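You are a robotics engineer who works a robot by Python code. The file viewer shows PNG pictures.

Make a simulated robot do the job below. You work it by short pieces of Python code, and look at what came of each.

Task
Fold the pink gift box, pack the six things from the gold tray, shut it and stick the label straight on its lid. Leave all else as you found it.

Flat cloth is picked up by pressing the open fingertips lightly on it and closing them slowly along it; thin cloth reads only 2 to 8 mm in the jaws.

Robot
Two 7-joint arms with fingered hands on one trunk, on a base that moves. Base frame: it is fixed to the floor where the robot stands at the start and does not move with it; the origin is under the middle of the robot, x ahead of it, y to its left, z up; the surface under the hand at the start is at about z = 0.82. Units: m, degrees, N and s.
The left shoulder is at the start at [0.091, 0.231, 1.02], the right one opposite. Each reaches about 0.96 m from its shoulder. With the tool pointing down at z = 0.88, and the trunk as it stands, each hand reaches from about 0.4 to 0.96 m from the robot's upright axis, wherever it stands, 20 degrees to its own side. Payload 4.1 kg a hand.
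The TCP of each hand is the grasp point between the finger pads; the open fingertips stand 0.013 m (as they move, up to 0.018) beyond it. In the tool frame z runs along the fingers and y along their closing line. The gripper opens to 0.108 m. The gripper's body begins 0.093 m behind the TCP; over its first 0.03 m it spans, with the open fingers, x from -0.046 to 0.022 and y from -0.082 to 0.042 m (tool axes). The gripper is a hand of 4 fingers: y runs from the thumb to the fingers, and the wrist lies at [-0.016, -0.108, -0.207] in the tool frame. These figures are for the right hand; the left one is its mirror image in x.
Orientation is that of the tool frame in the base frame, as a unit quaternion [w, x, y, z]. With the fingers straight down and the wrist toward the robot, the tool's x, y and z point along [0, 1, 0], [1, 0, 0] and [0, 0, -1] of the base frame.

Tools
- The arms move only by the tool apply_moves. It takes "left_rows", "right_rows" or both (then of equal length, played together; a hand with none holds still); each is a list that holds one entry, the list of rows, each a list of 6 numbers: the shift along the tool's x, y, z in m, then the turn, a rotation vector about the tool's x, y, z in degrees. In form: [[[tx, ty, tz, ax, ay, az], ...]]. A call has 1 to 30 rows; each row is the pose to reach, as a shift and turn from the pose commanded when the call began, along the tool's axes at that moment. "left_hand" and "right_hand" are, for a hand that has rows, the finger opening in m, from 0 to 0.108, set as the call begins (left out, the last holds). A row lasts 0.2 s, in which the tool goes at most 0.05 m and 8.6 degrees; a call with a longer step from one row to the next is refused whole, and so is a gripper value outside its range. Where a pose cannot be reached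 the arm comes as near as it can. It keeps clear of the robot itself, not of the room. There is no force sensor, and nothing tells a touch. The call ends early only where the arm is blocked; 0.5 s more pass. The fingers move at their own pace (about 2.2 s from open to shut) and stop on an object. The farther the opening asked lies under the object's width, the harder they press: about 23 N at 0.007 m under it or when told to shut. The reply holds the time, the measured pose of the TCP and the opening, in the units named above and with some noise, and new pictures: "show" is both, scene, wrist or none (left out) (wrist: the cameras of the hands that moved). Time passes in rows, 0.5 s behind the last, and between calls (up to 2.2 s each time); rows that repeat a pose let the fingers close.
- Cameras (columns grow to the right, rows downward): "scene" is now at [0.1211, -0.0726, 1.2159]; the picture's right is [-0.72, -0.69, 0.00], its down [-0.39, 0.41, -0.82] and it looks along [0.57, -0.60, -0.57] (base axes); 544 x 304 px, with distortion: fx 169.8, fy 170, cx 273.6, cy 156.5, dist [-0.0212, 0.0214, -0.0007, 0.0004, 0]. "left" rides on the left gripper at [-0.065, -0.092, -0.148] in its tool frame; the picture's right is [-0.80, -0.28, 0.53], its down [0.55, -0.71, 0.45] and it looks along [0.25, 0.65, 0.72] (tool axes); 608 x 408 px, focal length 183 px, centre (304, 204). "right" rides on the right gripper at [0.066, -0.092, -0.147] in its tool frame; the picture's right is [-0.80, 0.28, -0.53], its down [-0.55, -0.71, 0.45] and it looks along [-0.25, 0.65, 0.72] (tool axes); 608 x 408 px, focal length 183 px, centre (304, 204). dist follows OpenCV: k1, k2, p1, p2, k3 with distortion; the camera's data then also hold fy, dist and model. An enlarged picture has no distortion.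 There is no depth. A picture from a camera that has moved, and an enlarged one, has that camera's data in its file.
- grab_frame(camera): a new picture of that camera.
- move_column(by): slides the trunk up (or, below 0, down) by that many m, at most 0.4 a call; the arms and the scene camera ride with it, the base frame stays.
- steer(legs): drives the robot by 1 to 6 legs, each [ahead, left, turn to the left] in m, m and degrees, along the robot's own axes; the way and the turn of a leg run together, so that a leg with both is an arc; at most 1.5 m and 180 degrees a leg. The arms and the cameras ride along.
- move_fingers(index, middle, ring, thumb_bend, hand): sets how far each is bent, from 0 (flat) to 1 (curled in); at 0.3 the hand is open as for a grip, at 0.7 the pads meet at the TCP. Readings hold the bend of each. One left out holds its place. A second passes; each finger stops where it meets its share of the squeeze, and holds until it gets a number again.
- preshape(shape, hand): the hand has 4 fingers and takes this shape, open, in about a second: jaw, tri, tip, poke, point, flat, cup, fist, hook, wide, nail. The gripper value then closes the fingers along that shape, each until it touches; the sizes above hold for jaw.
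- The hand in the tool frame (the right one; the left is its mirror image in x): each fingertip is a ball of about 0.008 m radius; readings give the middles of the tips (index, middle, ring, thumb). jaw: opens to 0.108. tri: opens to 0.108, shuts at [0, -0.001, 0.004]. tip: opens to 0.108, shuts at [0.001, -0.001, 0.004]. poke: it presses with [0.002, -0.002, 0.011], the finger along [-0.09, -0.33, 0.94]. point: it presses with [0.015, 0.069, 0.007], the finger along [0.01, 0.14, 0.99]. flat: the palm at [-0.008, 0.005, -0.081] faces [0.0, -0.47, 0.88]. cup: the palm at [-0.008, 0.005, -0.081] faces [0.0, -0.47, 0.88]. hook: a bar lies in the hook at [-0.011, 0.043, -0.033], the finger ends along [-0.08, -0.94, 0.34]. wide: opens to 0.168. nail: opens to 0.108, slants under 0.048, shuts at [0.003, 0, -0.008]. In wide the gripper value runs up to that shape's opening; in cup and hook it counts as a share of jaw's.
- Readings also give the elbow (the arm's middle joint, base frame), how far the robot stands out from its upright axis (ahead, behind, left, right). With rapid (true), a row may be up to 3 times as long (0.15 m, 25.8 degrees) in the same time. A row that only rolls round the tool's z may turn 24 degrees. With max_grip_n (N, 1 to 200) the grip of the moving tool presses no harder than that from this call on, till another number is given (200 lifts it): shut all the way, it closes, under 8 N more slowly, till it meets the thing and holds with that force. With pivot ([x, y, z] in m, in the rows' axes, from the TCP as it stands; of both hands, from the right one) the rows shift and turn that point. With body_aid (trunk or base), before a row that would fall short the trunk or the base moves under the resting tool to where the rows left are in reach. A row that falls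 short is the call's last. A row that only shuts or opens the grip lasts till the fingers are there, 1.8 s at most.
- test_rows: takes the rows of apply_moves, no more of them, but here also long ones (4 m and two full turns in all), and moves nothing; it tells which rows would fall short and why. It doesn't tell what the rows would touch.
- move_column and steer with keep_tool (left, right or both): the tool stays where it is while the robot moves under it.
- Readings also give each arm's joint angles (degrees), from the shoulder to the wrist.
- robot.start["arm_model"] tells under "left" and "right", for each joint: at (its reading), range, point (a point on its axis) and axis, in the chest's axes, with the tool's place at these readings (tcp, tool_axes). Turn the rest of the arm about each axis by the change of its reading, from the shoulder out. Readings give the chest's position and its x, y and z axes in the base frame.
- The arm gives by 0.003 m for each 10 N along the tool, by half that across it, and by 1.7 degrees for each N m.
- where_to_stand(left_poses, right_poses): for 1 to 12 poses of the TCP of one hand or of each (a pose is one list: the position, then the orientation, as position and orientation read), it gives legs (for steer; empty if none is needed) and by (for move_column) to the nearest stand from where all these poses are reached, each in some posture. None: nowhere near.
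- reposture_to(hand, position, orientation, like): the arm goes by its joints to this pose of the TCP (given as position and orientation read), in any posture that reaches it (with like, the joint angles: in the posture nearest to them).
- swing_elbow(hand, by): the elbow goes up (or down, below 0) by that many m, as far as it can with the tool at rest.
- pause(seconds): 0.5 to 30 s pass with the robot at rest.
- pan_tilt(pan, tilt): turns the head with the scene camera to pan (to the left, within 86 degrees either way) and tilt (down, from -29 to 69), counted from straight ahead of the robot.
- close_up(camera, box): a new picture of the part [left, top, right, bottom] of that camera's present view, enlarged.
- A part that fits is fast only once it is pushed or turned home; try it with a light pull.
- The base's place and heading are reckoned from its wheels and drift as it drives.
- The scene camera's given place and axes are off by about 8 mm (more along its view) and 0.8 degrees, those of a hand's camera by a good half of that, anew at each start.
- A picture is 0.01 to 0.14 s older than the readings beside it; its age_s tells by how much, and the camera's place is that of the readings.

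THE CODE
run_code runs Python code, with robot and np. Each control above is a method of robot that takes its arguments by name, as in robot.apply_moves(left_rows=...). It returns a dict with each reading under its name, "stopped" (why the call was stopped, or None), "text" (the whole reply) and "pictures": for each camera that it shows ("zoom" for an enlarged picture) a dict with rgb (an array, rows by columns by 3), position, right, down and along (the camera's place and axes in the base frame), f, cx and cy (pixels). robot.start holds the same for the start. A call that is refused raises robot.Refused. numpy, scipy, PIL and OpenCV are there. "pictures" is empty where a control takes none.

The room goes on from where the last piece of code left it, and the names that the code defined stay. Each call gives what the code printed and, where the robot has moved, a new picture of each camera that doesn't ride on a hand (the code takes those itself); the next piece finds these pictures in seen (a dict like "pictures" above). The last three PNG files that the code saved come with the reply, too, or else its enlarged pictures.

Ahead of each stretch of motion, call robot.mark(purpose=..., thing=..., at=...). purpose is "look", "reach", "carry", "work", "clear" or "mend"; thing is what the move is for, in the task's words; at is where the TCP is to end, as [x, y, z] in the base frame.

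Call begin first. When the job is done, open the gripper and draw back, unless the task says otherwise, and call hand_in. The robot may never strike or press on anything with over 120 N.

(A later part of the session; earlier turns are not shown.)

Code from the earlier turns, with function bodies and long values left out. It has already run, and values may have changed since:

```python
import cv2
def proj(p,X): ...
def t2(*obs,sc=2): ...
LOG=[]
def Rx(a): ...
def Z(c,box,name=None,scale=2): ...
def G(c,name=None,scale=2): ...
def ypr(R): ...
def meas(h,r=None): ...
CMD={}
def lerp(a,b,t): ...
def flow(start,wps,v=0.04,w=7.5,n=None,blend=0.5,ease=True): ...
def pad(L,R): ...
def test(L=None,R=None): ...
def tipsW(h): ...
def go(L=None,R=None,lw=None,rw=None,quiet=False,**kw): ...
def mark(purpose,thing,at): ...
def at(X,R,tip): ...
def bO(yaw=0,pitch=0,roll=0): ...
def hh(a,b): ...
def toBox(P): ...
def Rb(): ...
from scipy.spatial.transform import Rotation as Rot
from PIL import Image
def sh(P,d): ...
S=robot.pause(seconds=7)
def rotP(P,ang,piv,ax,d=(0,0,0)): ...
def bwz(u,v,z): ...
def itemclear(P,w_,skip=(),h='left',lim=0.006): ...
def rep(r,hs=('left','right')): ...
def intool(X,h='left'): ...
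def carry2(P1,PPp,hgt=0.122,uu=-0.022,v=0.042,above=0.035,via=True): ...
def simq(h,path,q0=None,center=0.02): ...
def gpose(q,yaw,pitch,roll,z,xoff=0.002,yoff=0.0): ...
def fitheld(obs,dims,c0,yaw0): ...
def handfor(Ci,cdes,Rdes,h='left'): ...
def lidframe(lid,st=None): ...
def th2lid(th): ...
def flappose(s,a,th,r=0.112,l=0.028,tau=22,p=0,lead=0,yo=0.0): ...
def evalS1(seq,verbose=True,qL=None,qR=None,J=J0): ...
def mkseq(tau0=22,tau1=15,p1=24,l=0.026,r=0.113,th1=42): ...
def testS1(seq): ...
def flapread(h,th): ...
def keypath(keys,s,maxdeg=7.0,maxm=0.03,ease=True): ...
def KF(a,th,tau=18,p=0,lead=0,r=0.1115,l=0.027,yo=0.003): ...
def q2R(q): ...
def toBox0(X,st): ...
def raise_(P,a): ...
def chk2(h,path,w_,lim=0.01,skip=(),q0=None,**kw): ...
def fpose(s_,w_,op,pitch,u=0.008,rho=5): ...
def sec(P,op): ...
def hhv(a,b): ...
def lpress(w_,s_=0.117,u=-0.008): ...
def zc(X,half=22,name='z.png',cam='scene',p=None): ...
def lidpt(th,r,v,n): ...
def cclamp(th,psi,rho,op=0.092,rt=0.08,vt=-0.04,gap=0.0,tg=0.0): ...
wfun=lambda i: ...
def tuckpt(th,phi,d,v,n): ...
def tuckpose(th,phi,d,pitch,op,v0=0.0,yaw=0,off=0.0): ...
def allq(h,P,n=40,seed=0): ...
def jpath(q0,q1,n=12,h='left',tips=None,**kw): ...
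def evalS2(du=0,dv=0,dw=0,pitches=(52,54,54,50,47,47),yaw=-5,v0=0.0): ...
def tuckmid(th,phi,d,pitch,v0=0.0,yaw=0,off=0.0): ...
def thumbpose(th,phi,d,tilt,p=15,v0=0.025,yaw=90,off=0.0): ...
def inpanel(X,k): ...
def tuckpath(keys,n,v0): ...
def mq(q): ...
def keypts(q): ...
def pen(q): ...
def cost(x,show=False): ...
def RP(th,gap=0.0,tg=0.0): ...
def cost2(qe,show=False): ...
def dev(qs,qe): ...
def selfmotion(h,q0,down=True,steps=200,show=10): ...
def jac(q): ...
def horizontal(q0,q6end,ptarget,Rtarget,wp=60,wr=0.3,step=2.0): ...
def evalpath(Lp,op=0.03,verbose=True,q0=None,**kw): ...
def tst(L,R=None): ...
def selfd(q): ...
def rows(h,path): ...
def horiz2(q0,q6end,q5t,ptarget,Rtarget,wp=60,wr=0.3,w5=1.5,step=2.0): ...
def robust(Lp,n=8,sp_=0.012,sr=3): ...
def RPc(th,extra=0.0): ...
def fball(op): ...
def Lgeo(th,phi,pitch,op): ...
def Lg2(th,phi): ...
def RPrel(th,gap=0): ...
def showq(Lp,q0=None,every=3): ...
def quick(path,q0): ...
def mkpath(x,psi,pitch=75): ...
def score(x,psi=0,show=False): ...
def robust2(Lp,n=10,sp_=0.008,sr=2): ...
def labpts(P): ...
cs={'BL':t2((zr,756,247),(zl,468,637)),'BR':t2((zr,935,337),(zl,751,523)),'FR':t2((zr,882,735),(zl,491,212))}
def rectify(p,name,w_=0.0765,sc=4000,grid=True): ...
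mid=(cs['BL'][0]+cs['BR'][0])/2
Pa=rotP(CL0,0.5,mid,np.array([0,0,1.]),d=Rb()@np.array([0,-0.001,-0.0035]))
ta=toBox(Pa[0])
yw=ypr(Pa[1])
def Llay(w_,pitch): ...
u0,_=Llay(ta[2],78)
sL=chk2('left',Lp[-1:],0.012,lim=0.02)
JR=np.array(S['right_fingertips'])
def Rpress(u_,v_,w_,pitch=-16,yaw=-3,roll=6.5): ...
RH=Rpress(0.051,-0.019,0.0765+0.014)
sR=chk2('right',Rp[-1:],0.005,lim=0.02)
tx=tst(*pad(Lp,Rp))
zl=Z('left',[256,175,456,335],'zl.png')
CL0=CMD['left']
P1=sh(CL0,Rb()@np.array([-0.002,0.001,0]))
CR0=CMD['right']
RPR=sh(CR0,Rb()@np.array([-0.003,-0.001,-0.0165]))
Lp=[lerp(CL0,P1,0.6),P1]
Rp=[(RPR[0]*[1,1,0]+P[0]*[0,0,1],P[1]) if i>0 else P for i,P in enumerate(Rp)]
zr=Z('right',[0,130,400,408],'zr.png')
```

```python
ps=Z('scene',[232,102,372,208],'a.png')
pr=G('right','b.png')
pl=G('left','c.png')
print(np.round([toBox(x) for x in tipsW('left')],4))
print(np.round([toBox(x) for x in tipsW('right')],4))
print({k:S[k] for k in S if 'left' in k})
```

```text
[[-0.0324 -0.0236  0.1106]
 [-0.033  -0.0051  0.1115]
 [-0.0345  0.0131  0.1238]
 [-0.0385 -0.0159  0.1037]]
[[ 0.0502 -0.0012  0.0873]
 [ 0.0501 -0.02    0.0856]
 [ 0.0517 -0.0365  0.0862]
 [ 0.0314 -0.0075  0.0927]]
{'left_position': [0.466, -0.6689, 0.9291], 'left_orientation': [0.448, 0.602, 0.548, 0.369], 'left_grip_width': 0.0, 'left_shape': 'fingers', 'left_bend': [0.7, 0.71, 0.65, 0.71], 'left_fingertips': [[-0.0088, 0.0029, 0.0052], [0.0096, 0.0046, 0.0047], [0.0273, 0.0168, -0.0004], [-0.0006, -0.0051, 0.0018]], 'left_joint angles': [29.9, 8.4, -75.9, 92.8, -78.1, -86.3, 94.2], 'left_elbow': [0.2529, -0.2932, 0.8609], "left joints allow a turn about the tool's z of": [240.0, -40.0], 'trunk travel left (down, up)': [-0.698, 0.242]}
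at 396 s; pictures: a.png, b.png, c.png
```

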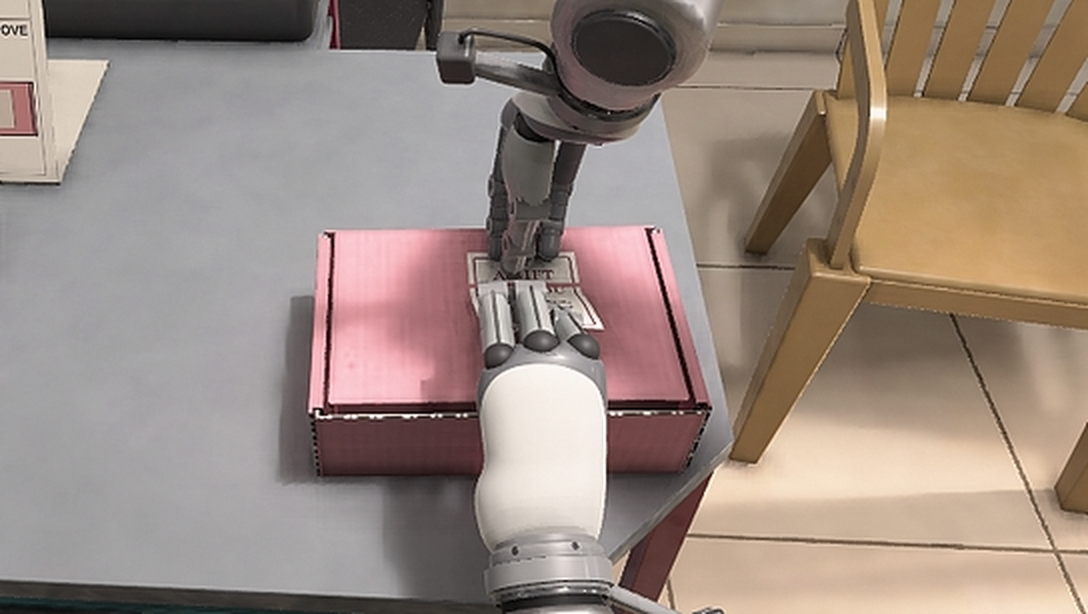

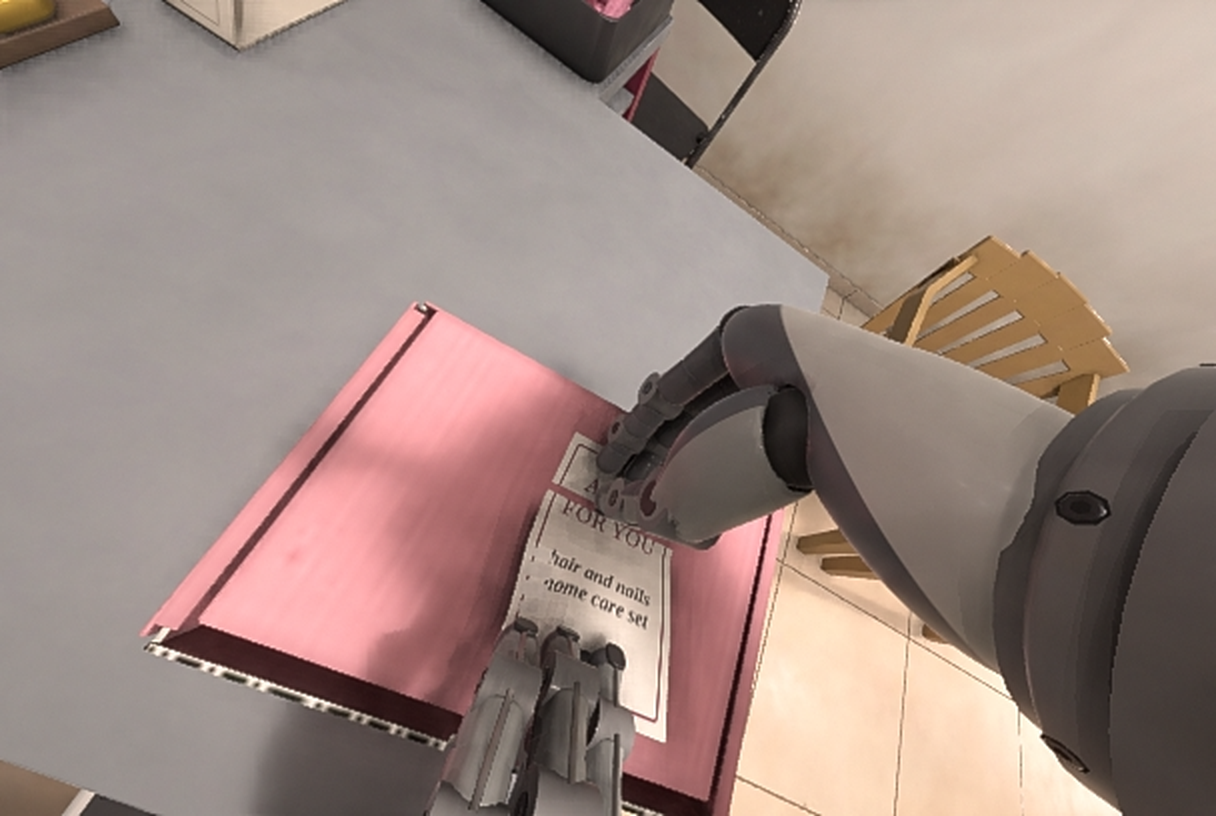

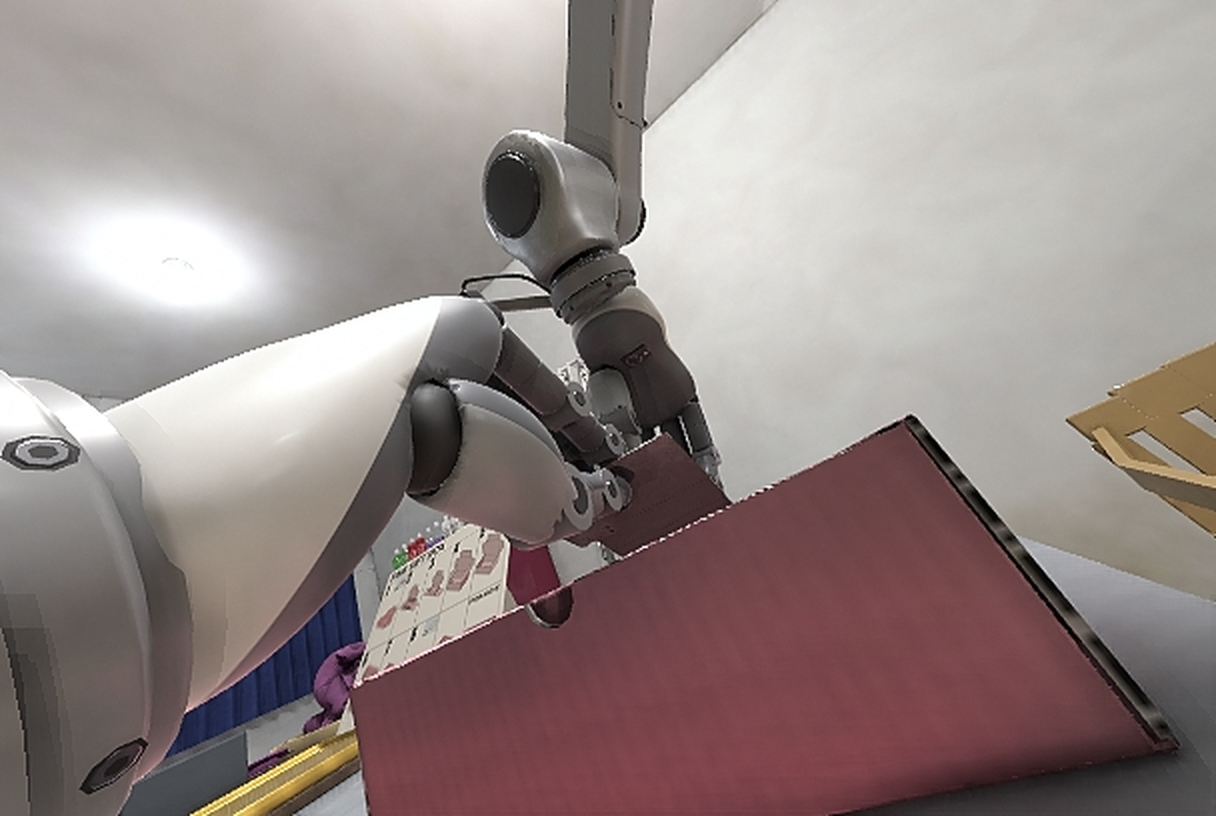

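```python
L0=CMD['left']; print(toBox(L0[0]), toBox(meas('left')[0]))
L1=sh(L0,Rb()@np.array([-0.045,0,0.006]))
pathL=[L0,L0]+flow(L0,[L1],v=0.012)
sp=chk2('left',pathL,0.014,lim=0.012)
print(test(L=pathL)['stopped'])
```

```text
[-0.0389 -0.0162  0.11  ] [-0.0386 -0.0151  0.1091]
   l 0 [-0.039 -0.016  0.11 ] F~t0(out)7 lid~t1(out)6 tuck~t1(in)7 
   l 1 [-0.039 -0.016  0.11 ] F~t0(out)7 lid~t1(out)6 tuck~t1(in)7 
   l 2 [-0.044 -0.016  0.111] F~t1(in)8 lid~t1(out)7 tuck~t1(out)8 
   l 3 [-0.054 -0.016  0.112] F~t1(out)7 lid~t2(out)9 tuck~t2(in)10 
   l 4 [-0.063 -0.016  0.113] F~t2(in)10 
   l 5 [-0.073 -0.016  0.115] F~t2(out)12 
  q end [ 26.   8. -79.  97. -81. -90.  90.]
every row is in reach
left fingertips at the last pose, as now bent (base frame): [[0.426, -0.672, 0.937], [0.428, -0.653, 0.939], [0.43, -0.635, 0.95], [0.421, -0.664, 0.93]]
None
at 396 s; pictures: scene
```

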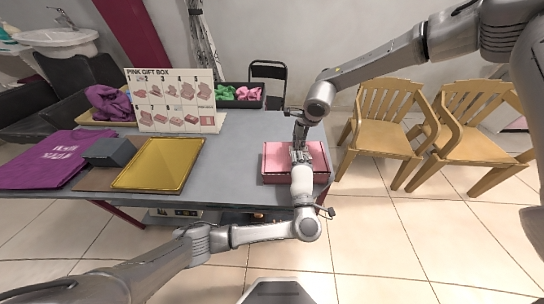

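```python
mark('clear','label',L1[0])
r=go(L=pathL,lw=0.014)
print(np.round([toBox(x) for x in tipsW('left')],4))
ps=Z('scene',[252,122,352,198],'a.png')
pr=Z('right',[0,130,400,408],'b.png')
rectify(pr,'c.png')
```

```text
t 398.9 stopped None chest z 1.1922
  l [-0.1114 -0.0998  0.1162] [ 2.1 71.  -2.6] err mm [0.5 0.1 0.2] deg 0.1 w 0.0147 wide [0.65, 0.65, 0.65, 0.64]
     tips [[-0.008, 0.0143, 0.0038], [0.0102, 0.0145, 0.0037], [0.0277, 0.0157, 0.0006], [-0.0006, -0.0158, 0.0031]] q [27.4, 8.1, -79.3, 97.5, -80.7, -89.9, 90.3] elb [-0.35  0.24  0.03]
  r [ 0.0143 -0.0944  0.0919] [ -3.2 -16.    6.6] err mm [2.2 0.2 1.9] deg 0.1 w 0.0051 jaw [0.69, 0.69, 0.68, 0.68]
     tips [[0.0097, 0.0092, 0.0037], [-0.0098, 0.0083, 0.0035], [-0.0263, 0.01, 0.0003], [0.0019, -0.0111, 0.0028]] q [105.9, 44.1, -119.4, 91.4, -86.6, 38.9, -107.1] elb [-0.17 -0.36  0.52]
[[-0.0749 -0.0232  0.1288]
 [-0.0756 -0.005   0.1282]
 [-0.0789  0.0125  0.1296]
 [-0.0856 -0.0175  0.1003]]
at 399 s; pictures: scene, a.png, b.png, c.png
```

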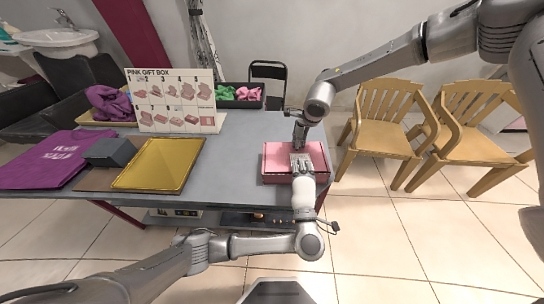

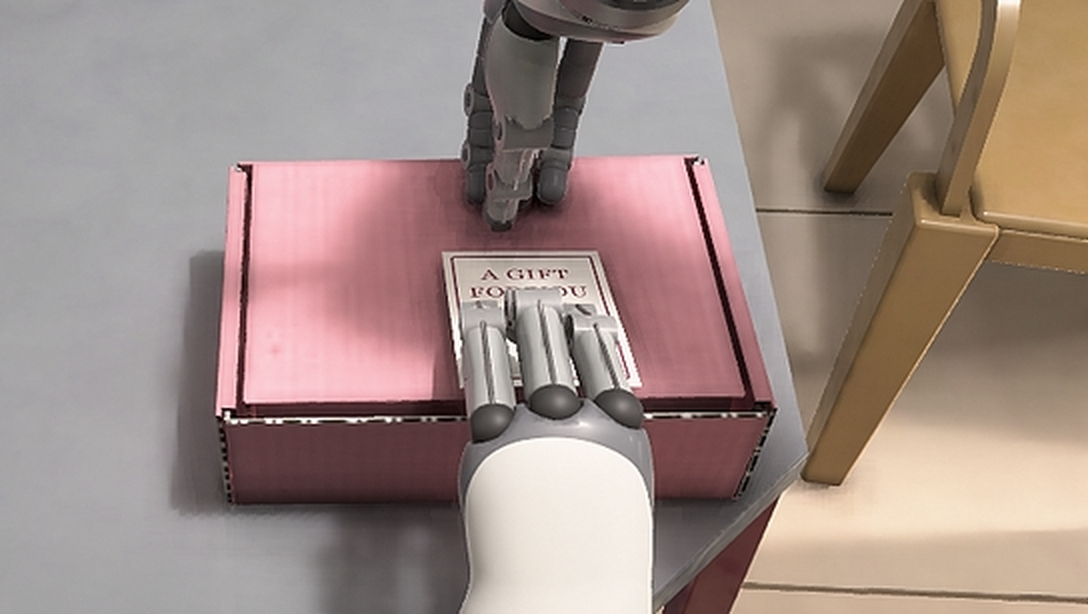

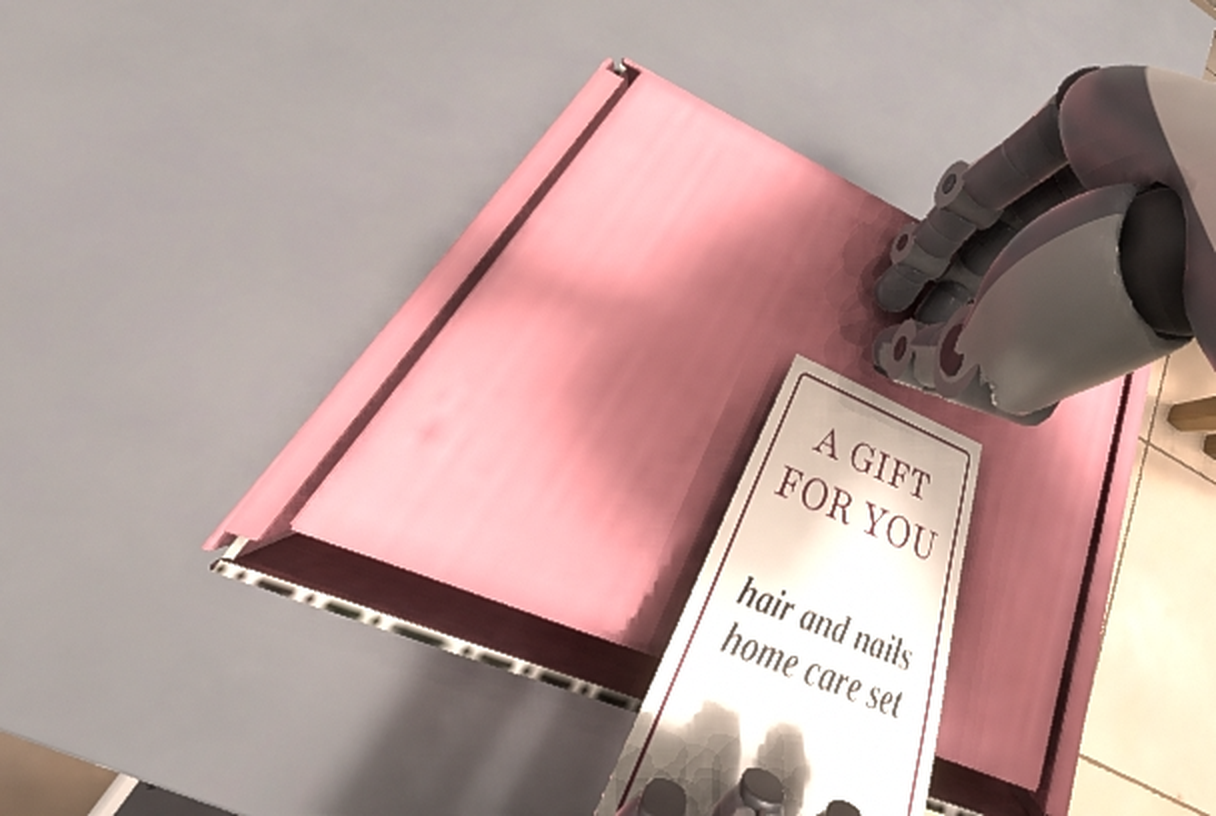

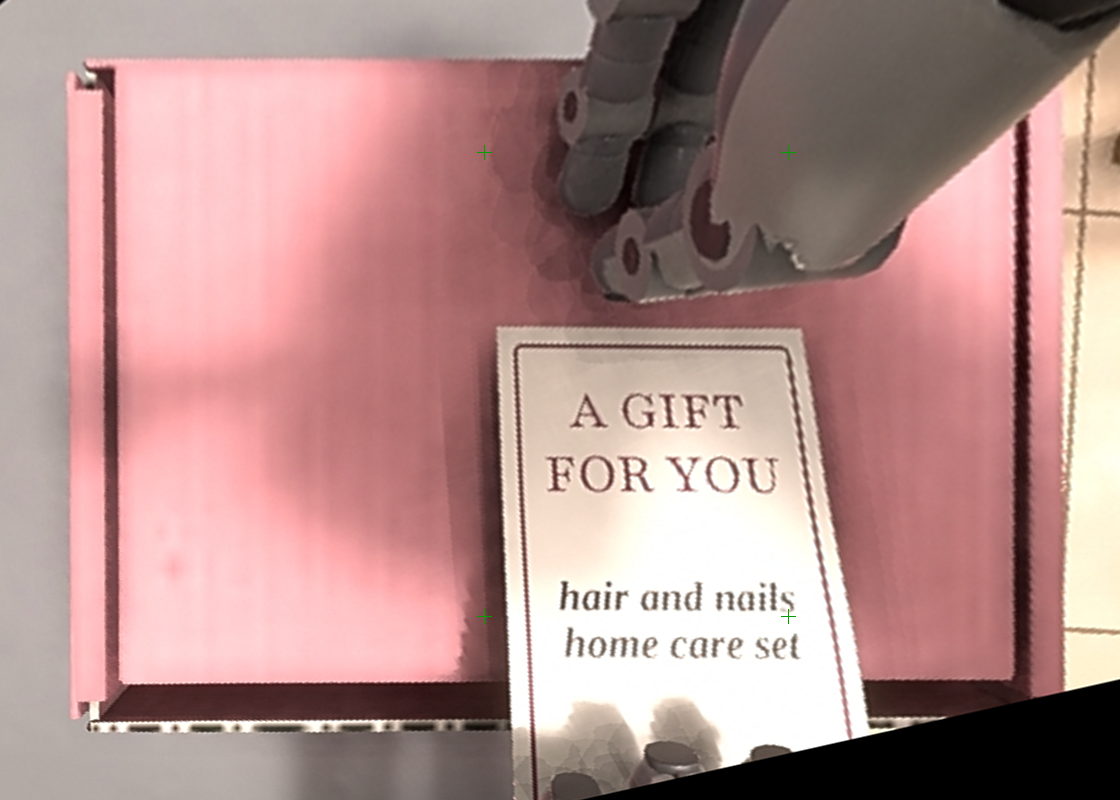

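```python
pl=G('left','a.png')
pl2=Z('left',[220,170,400,290],'b.png')
pr=G('right','c.png')
```

```text
at 399 s; pictures: a.png, b.png, c.png
```

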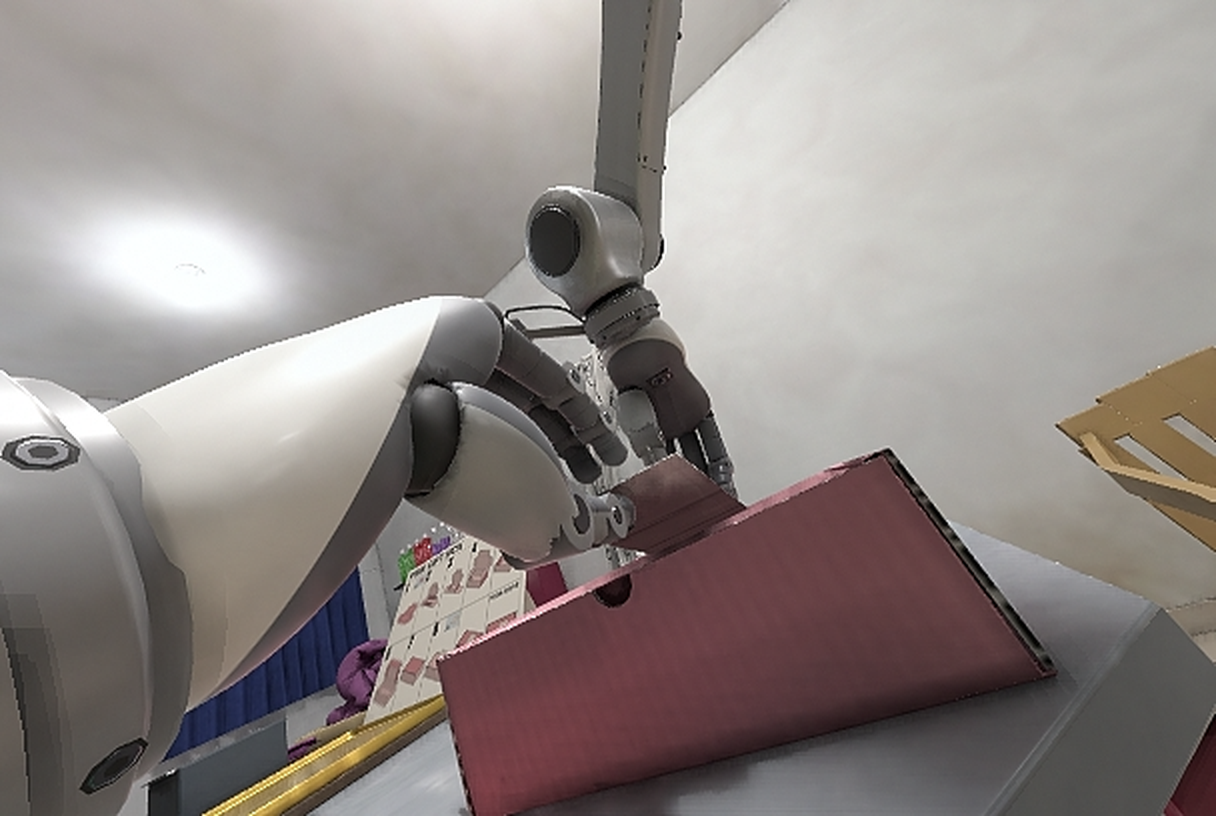

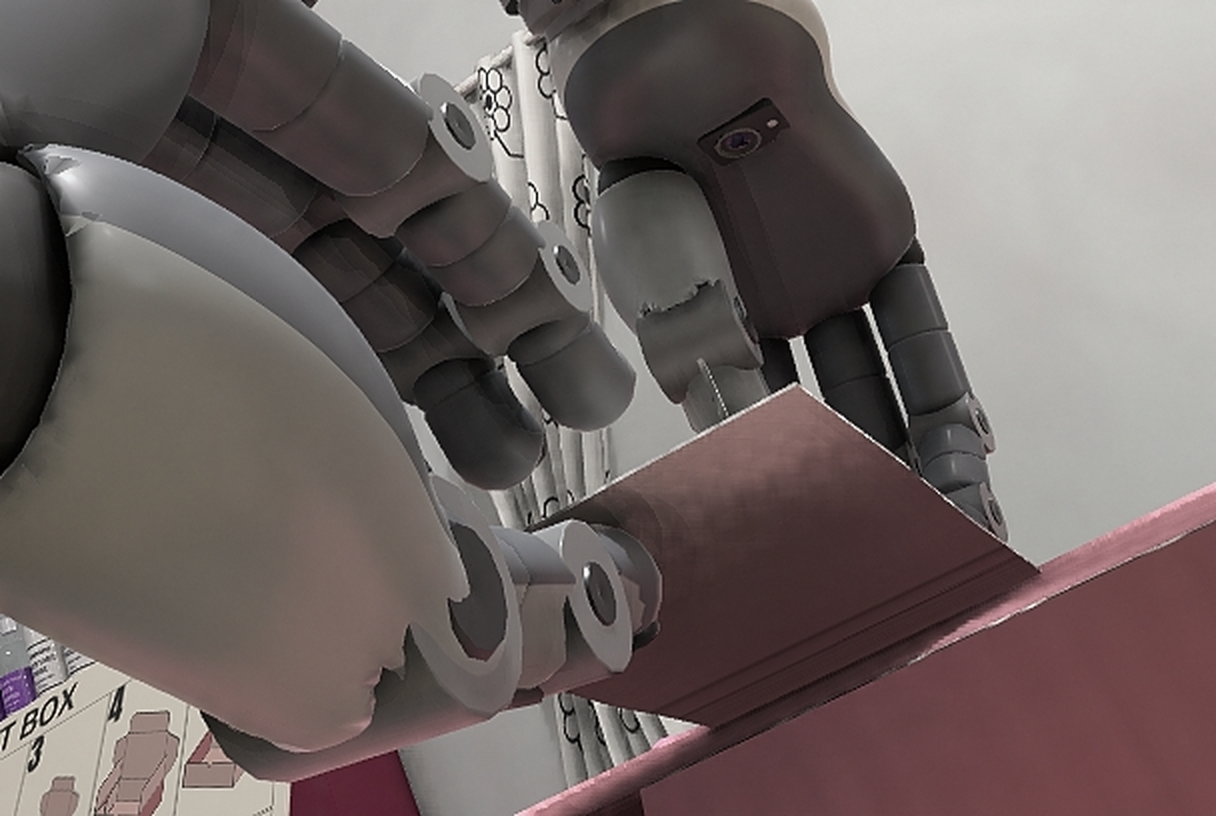

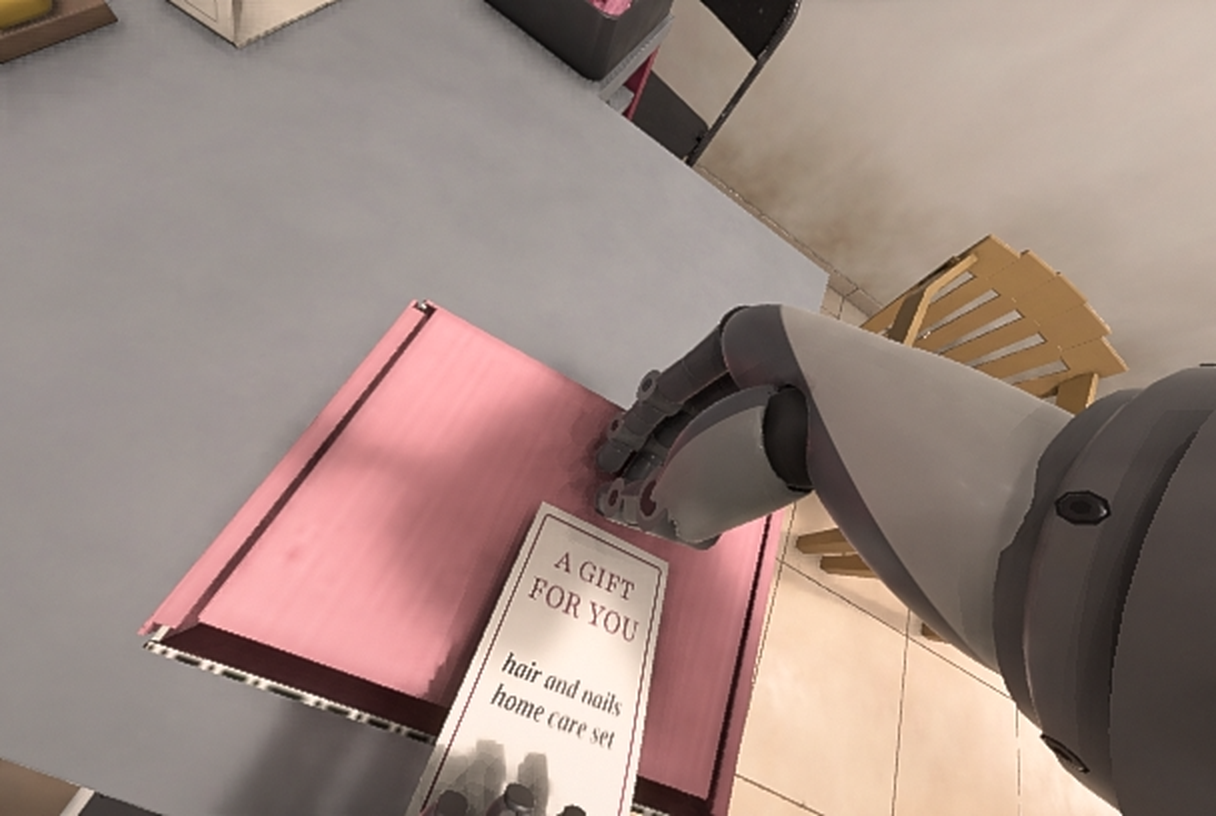

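```python
print(type(LOG),len(LOG))
for x in LOG[-8:]:
    try:
        print({k:x[k] for k in x if k in('time','t','left_position','right_position','left_grip_width','right_grip_width','left_bend','right_bend')})
    except Exception as e:
        print(str(x)[:400])
print(r['text'][:1500])
import os,glob
print(sorted(glob.glob('*.png'),key=os.path.getmtime)[-20:])
```

```text
<class 'list'> 147
{'left_position': [0.6041, 0.1227, 0.9287], 'left_grip_width': 0.0, 'left_bend': [0.7, 0.71, 0.73, 0.7], 'right_position': [0.576, -0.6988, 0.9637], 'right_grip_width': 0.0045, 'right_bend': [0.68, 0.69, 0.68, 0.68]}
{'left_position': [0.5732, 0.0991, 1.0045], 'left_grip_width': 0.0, 'left_bend': [0.7, 0.71, 0.73, 0.7], 'right_position': [0.5762, -0.6988, 0.9635], 'right_grip_width': 0.0045, 'right_bend': [0.68, 0.69, 0.68, 0.68]}
{'left_position': [0.5733, 0.0992, 1.0045], 'left_grip_width': 0.0, 'left_bend': [0.7, 0.71, 0.65, 0.7], 'right_position': [0.5762, -0.6988, 0.9636], 'right_grip_width': 0.0045, 'right_bend': [0.68, 0.69, 0.68, 0.68]}
{'left_position': [0.4662, -0.6704, 0.9728], 'left_grip_width': 0.0, 'left_bend': [0.7, 0.71, 0.65, 0.71], 'right_position': [0.5764, -0.7011, 0.9649], 'right_grip_width': 0.0045, 'right_bend': [0.68, 0.69, 0.68, 0.68]}
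{'left_position': [0.4766, -0.6714, 0.955], 'left_grip_width': 0.0, 'left_bend': [0.7, 0.71, 0.65, 0.71], 'right_position': [0.5764, -0.7011, 0.9649], 'right_grip_width': 0.0045, 'right_bend': [0.68, 0.69, 0.68, 0.68]}
{'left_position': [0.4679, -0.6714, 0.9299], 'left_grip_width': 0.0, 'left_bend': [0.7, 0.71, 0.65, 0.71], 'right_position': [0.5495, -0.6769, 0.9246], 'right_grip_width': 0.0045, 'right_bend': [0.68, 0.69, 0.68, 0.68]}
{'left_position': [0.466, -0.6689, 0.9291], 'left_grip_width': 0.0, 'left_bend': [0.7, 0.71, 0.65, 0.71], 'right_position': [0.547, -0.6773, 0.9121], 'right_grip_width': 0.0046, 'right_bend': [0.69, 0.7, 0.68, 0.68]}
{'left_position': [0.4216, -0.6625, 0.9362], 'left_grip_width': 0.0147, 'left_bend': [0.65, 0.65, 0.65, 0.64], 'right_position': [0.5465, -0.6776, 0.9119], 'right_grip_width': 0.0051, 'right_bend': [0.69, 0.69, 0.68, 0.68]}
clock: 398.9
left_position: [0.4216, -0.6625, 0.9362]
left_orientation: [0.448, 0.602, 0.548, 0.37]
left_grip_width: 0.0147
left_shape: wide
left_bend: [0.65, 0.65, 0.65, 0.64]
left_fingertips: [[-0.008, 0.0143, 0.0038], [0.0102, 0.0145, 0.0037], [0.0277, 0.0157, 0.0006], [-0.0006, -0.0158, 0.0031]]
left_joint angles: [27.4, 8.1, -79.3, 97.5, -80.7, -89.9, 90.3]
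left_elbow: [0.2395, -0.2928, 0.8522]
right_position: [0.5465, -0.6776, 0.9119]
right_orientation: [-0.144, 0.766, 0.625, -0.042]
right_grip_width: 0.0051
right_shape: jaw
right_bend: [0.69, 0.69, 0.68, 0.68]
right_fingertips: [[0.0097, 0.0092, 0.0037], [-0.0098, 0.0083, 0.0035], [-0.0263, 0.01, 0.0003], [0.0019, -0.0111, 0.0028]]
right_joint angles: [105.9, 44.1, -119.4, 91.4, -86.6, 38.9, -107.1]
right_elbow: [0.3206, -0.9114, 1.3443]
left joints allow a turn about the tool's z of: [260.0, -40.0]
trunk travel left (down, up): [-0.698, 0.242]
robot x, y, heading: [-0.0511, -0.4975, -8.7]
stands out: [0.691, 0.289, 0.319, 0.432]
chest position: [-0.0502, -0.4988, 1.1922]
chest axes: [[0.9876, -0.1569, -0.0032], [0.1569, 0.9876, 0.0006], [0.003, -0.0011, 1.0]]
head pan, tilt: [0.0, 48.1]
['o3.png', 'z.png', 'o1.png', 'o2.png', 'zc.png', 'zr2.png', 'zl2.png', 'l.png', 'o.png', 'za.png', 'zb.png', 'zlab.png', 'r.png', 'zl.png', 'zr.png', 'z1.png', 'rect.png', 'a.png', 'b.png', 'c.png']
at 399 s; pictures: none, as the robot has not moved
```

View /tmp/rect.png

```text
The path /tmp/rect.png does not exist. Please provide a valid path.
```

```python
print(os.getcwd())
Image.open('zr.png').save('o1.png'); Image.open('zl.png').save('o2.png'); Image.open('z1.png').save('o3.png')
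```

```text
/workdir/runs/start0
at 399 s; pictures: o1.png, o2.png, o3.png
```

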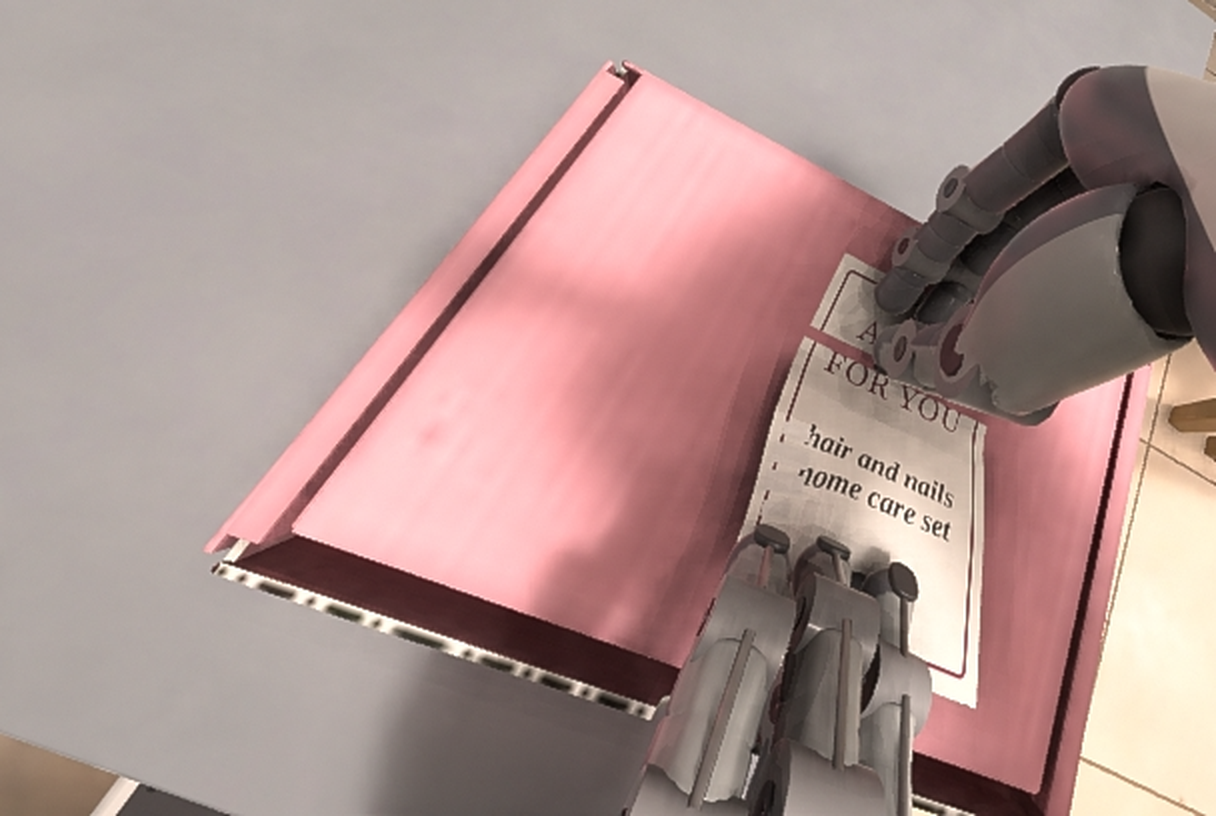

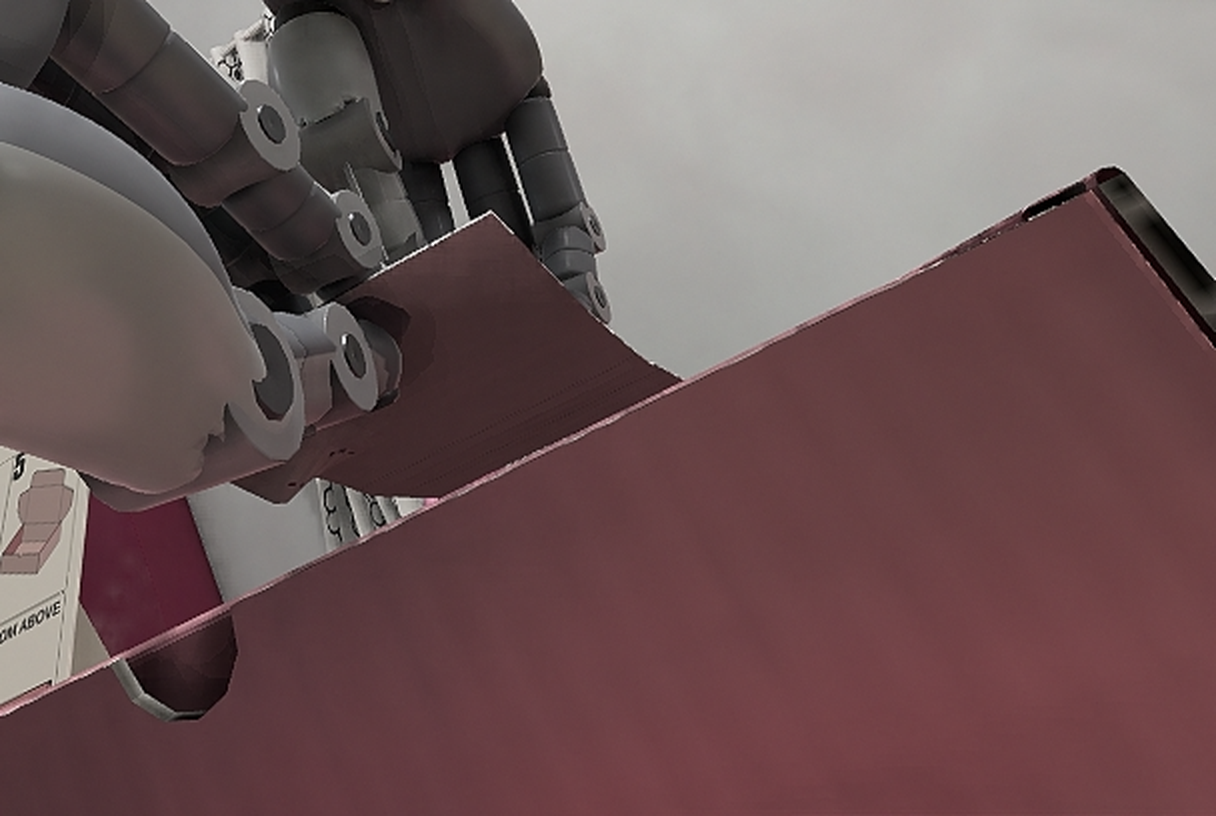

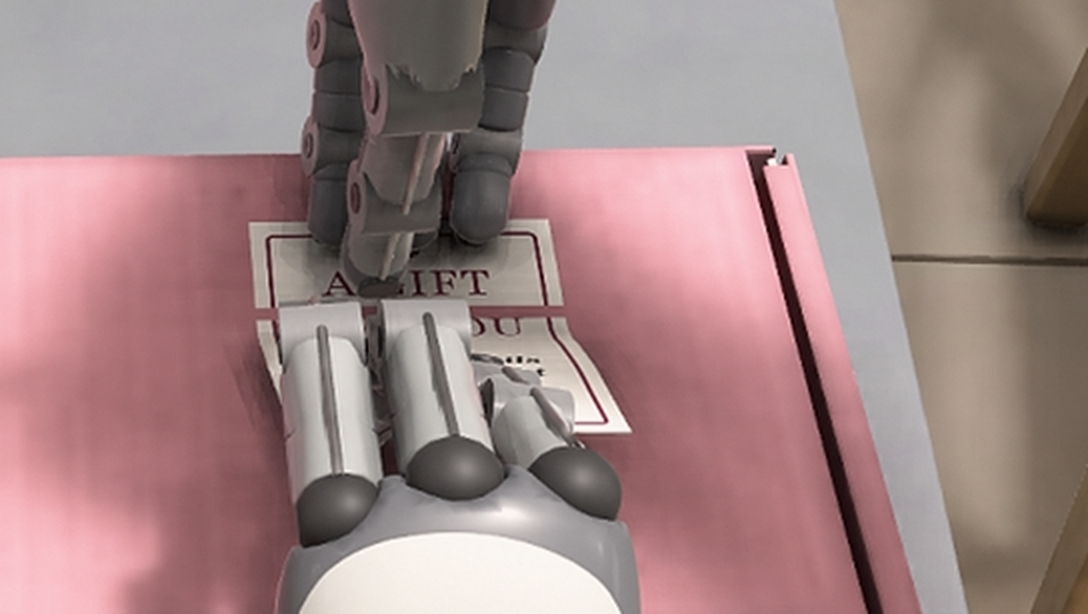

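```python
L0=CMD['left']; R0_=CMD['right']
L1=sh(L0,Rb()@np.array([0.006,0,0.010]))
R1=sh(R0_,Rb()@np.array([0.0,0,0.028]))
pL=flow(L0,[L1],v=0.005,n=4); pR=flow(R0_,[R1],v=0.012,n=4)
mark('mend','label',L1[0])
r=go(L=pL,R=pR)
print(np.round([toBox(x) for x in tipsW('left')],4))
pl2=Z('left',[220,170,400,290],'a.png')
pr=Z('right',[0,130,400,408],'b.png')
rectify(pr,'c.png')
```

```text
t 400.2 stopped None chest z 1.1919
  l [-0.1058 -0.098   0.1259] [ 2.  70.8 -2.6] err mm [ 0.1  1.9 -0.1] deg 0.2 w 0.0156 wide [0.65, 0.65, 0.65, 0.63]
     tips [[-0.008, 0.0143, 0.0038], [0.0102, 0.0145, 0.0037], [0.0277, 0.0157, 0.0006], [0.0012, -0.0185, 0.0029]] q [28.0, 8.1, -78.4, 98.6, -79.9, -89.3, 89.0] elb [-0.35  0.23  0.03]
  r [ 0.0149 -0.0965  0.1169] [ -3.  -16.    6.6] err mm [ 2.8 -1.8 -1.1] deg 0.2 w 0.0051 jaw [0.69, 0.69, 0.68, 0.68]
     tips [[0.0097, 0.0092, 0.0037], [-0.0103, 0.0099, 0.0043], [-0.0263, 0.01, 0.0003], [0.0019, -0.0111, 0.0028]] q [107.7, 46.0, -118.1, 92.4, -84.6, 41.1, -109.1] elb [-0.18 -0.37  0.53]
[[-0.0693 -0.0214  0.1385]
 [-0.07   -0.0033  0.1379]
 [-0.0732  0.0142  0.1393]
 [-0.0812 -0.0141  0.1074]]
at 400 s; pictures: scene, a.png, b.png, c.png
```

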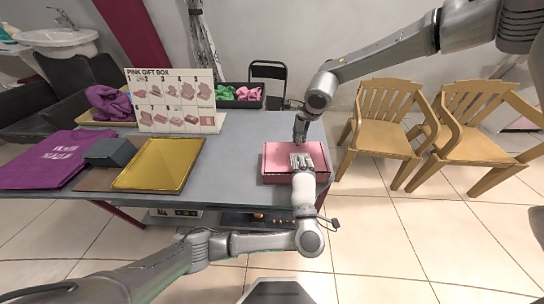

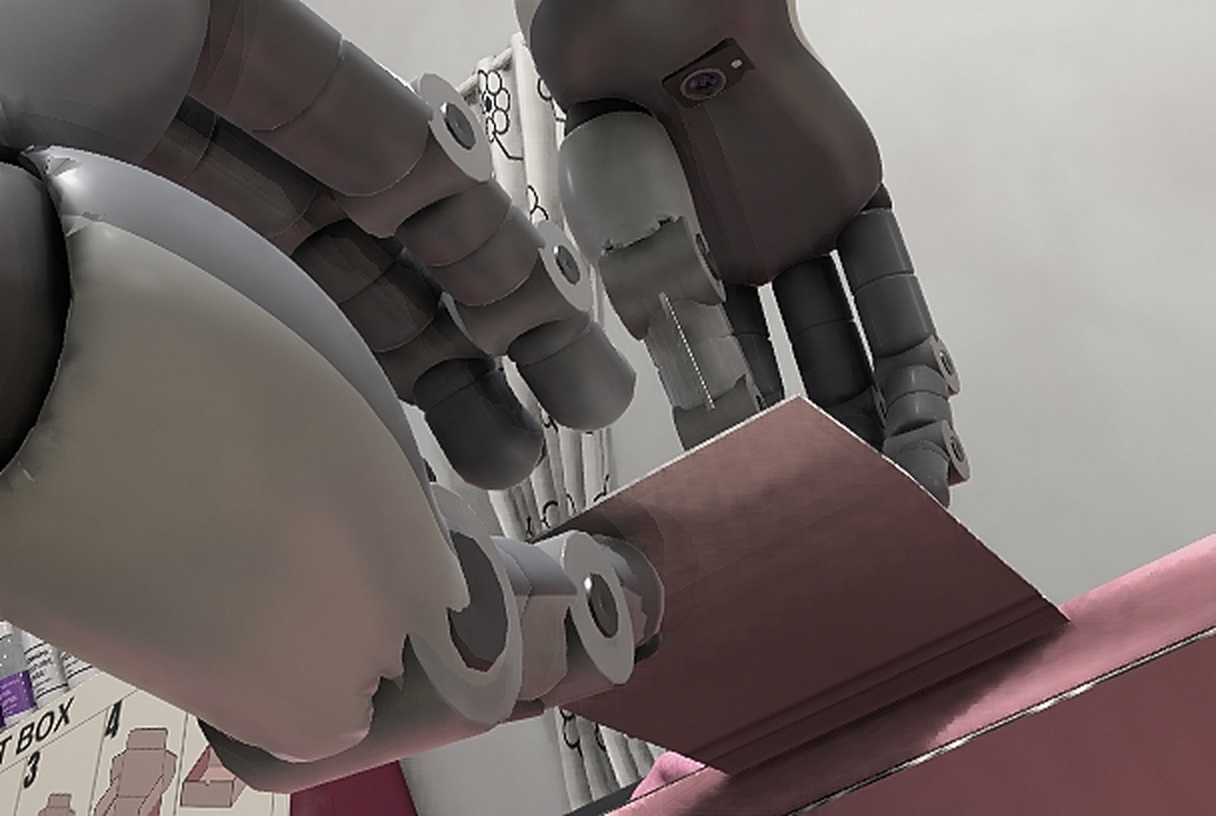

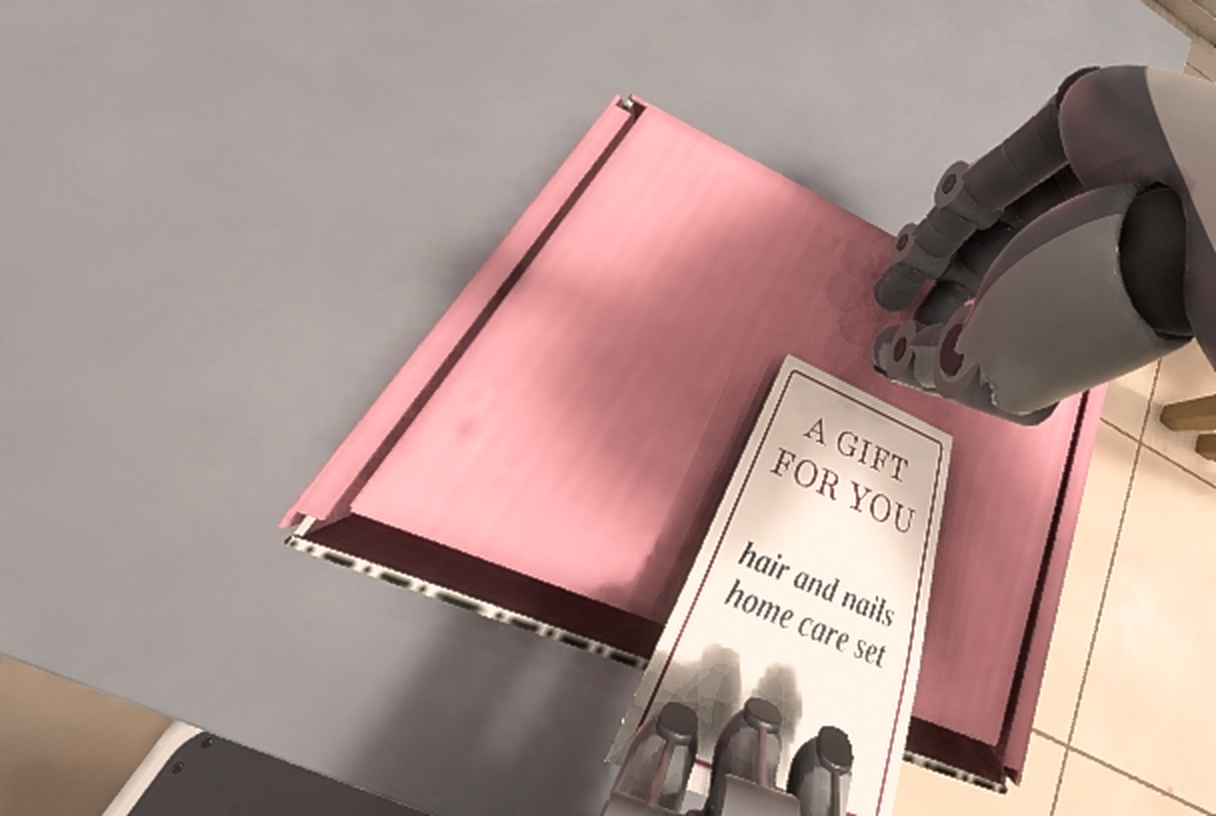

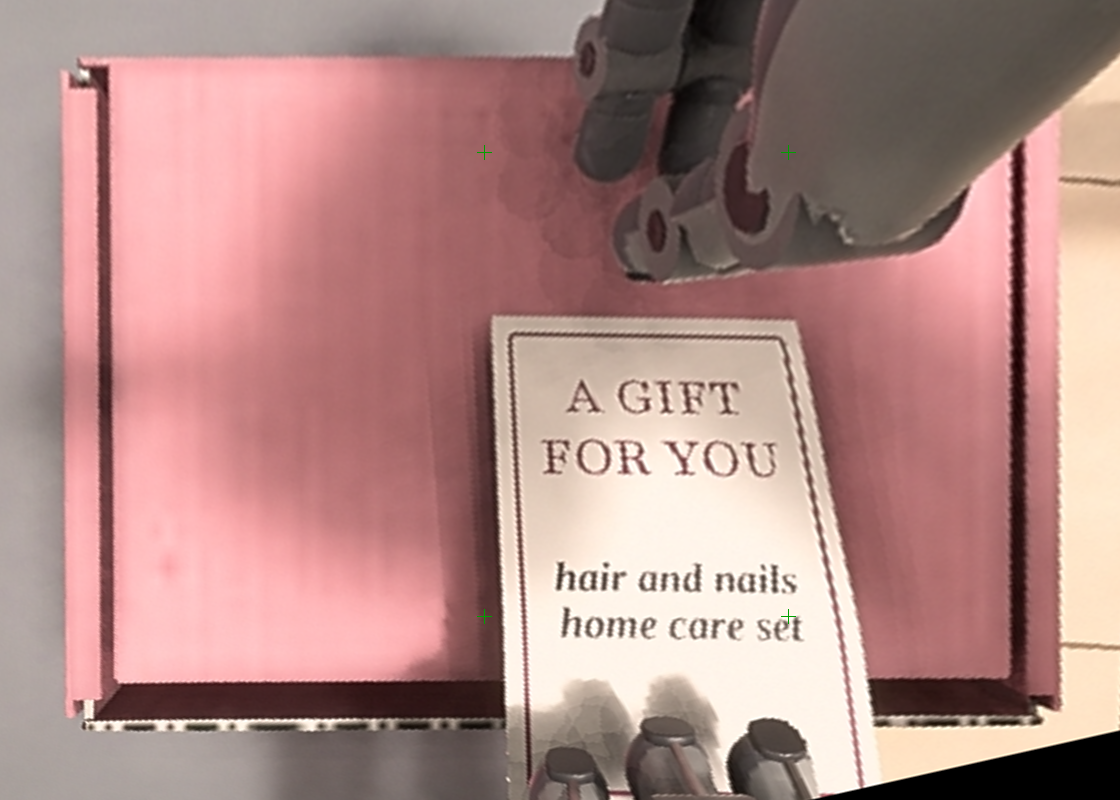

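```python
pl3=Z('left',[290,210,400,300],'a.png')
ps=Z('scene',[275,135,335,180],'b.png')
```

```text
at 400 s; pictures: a.png, b.png
```

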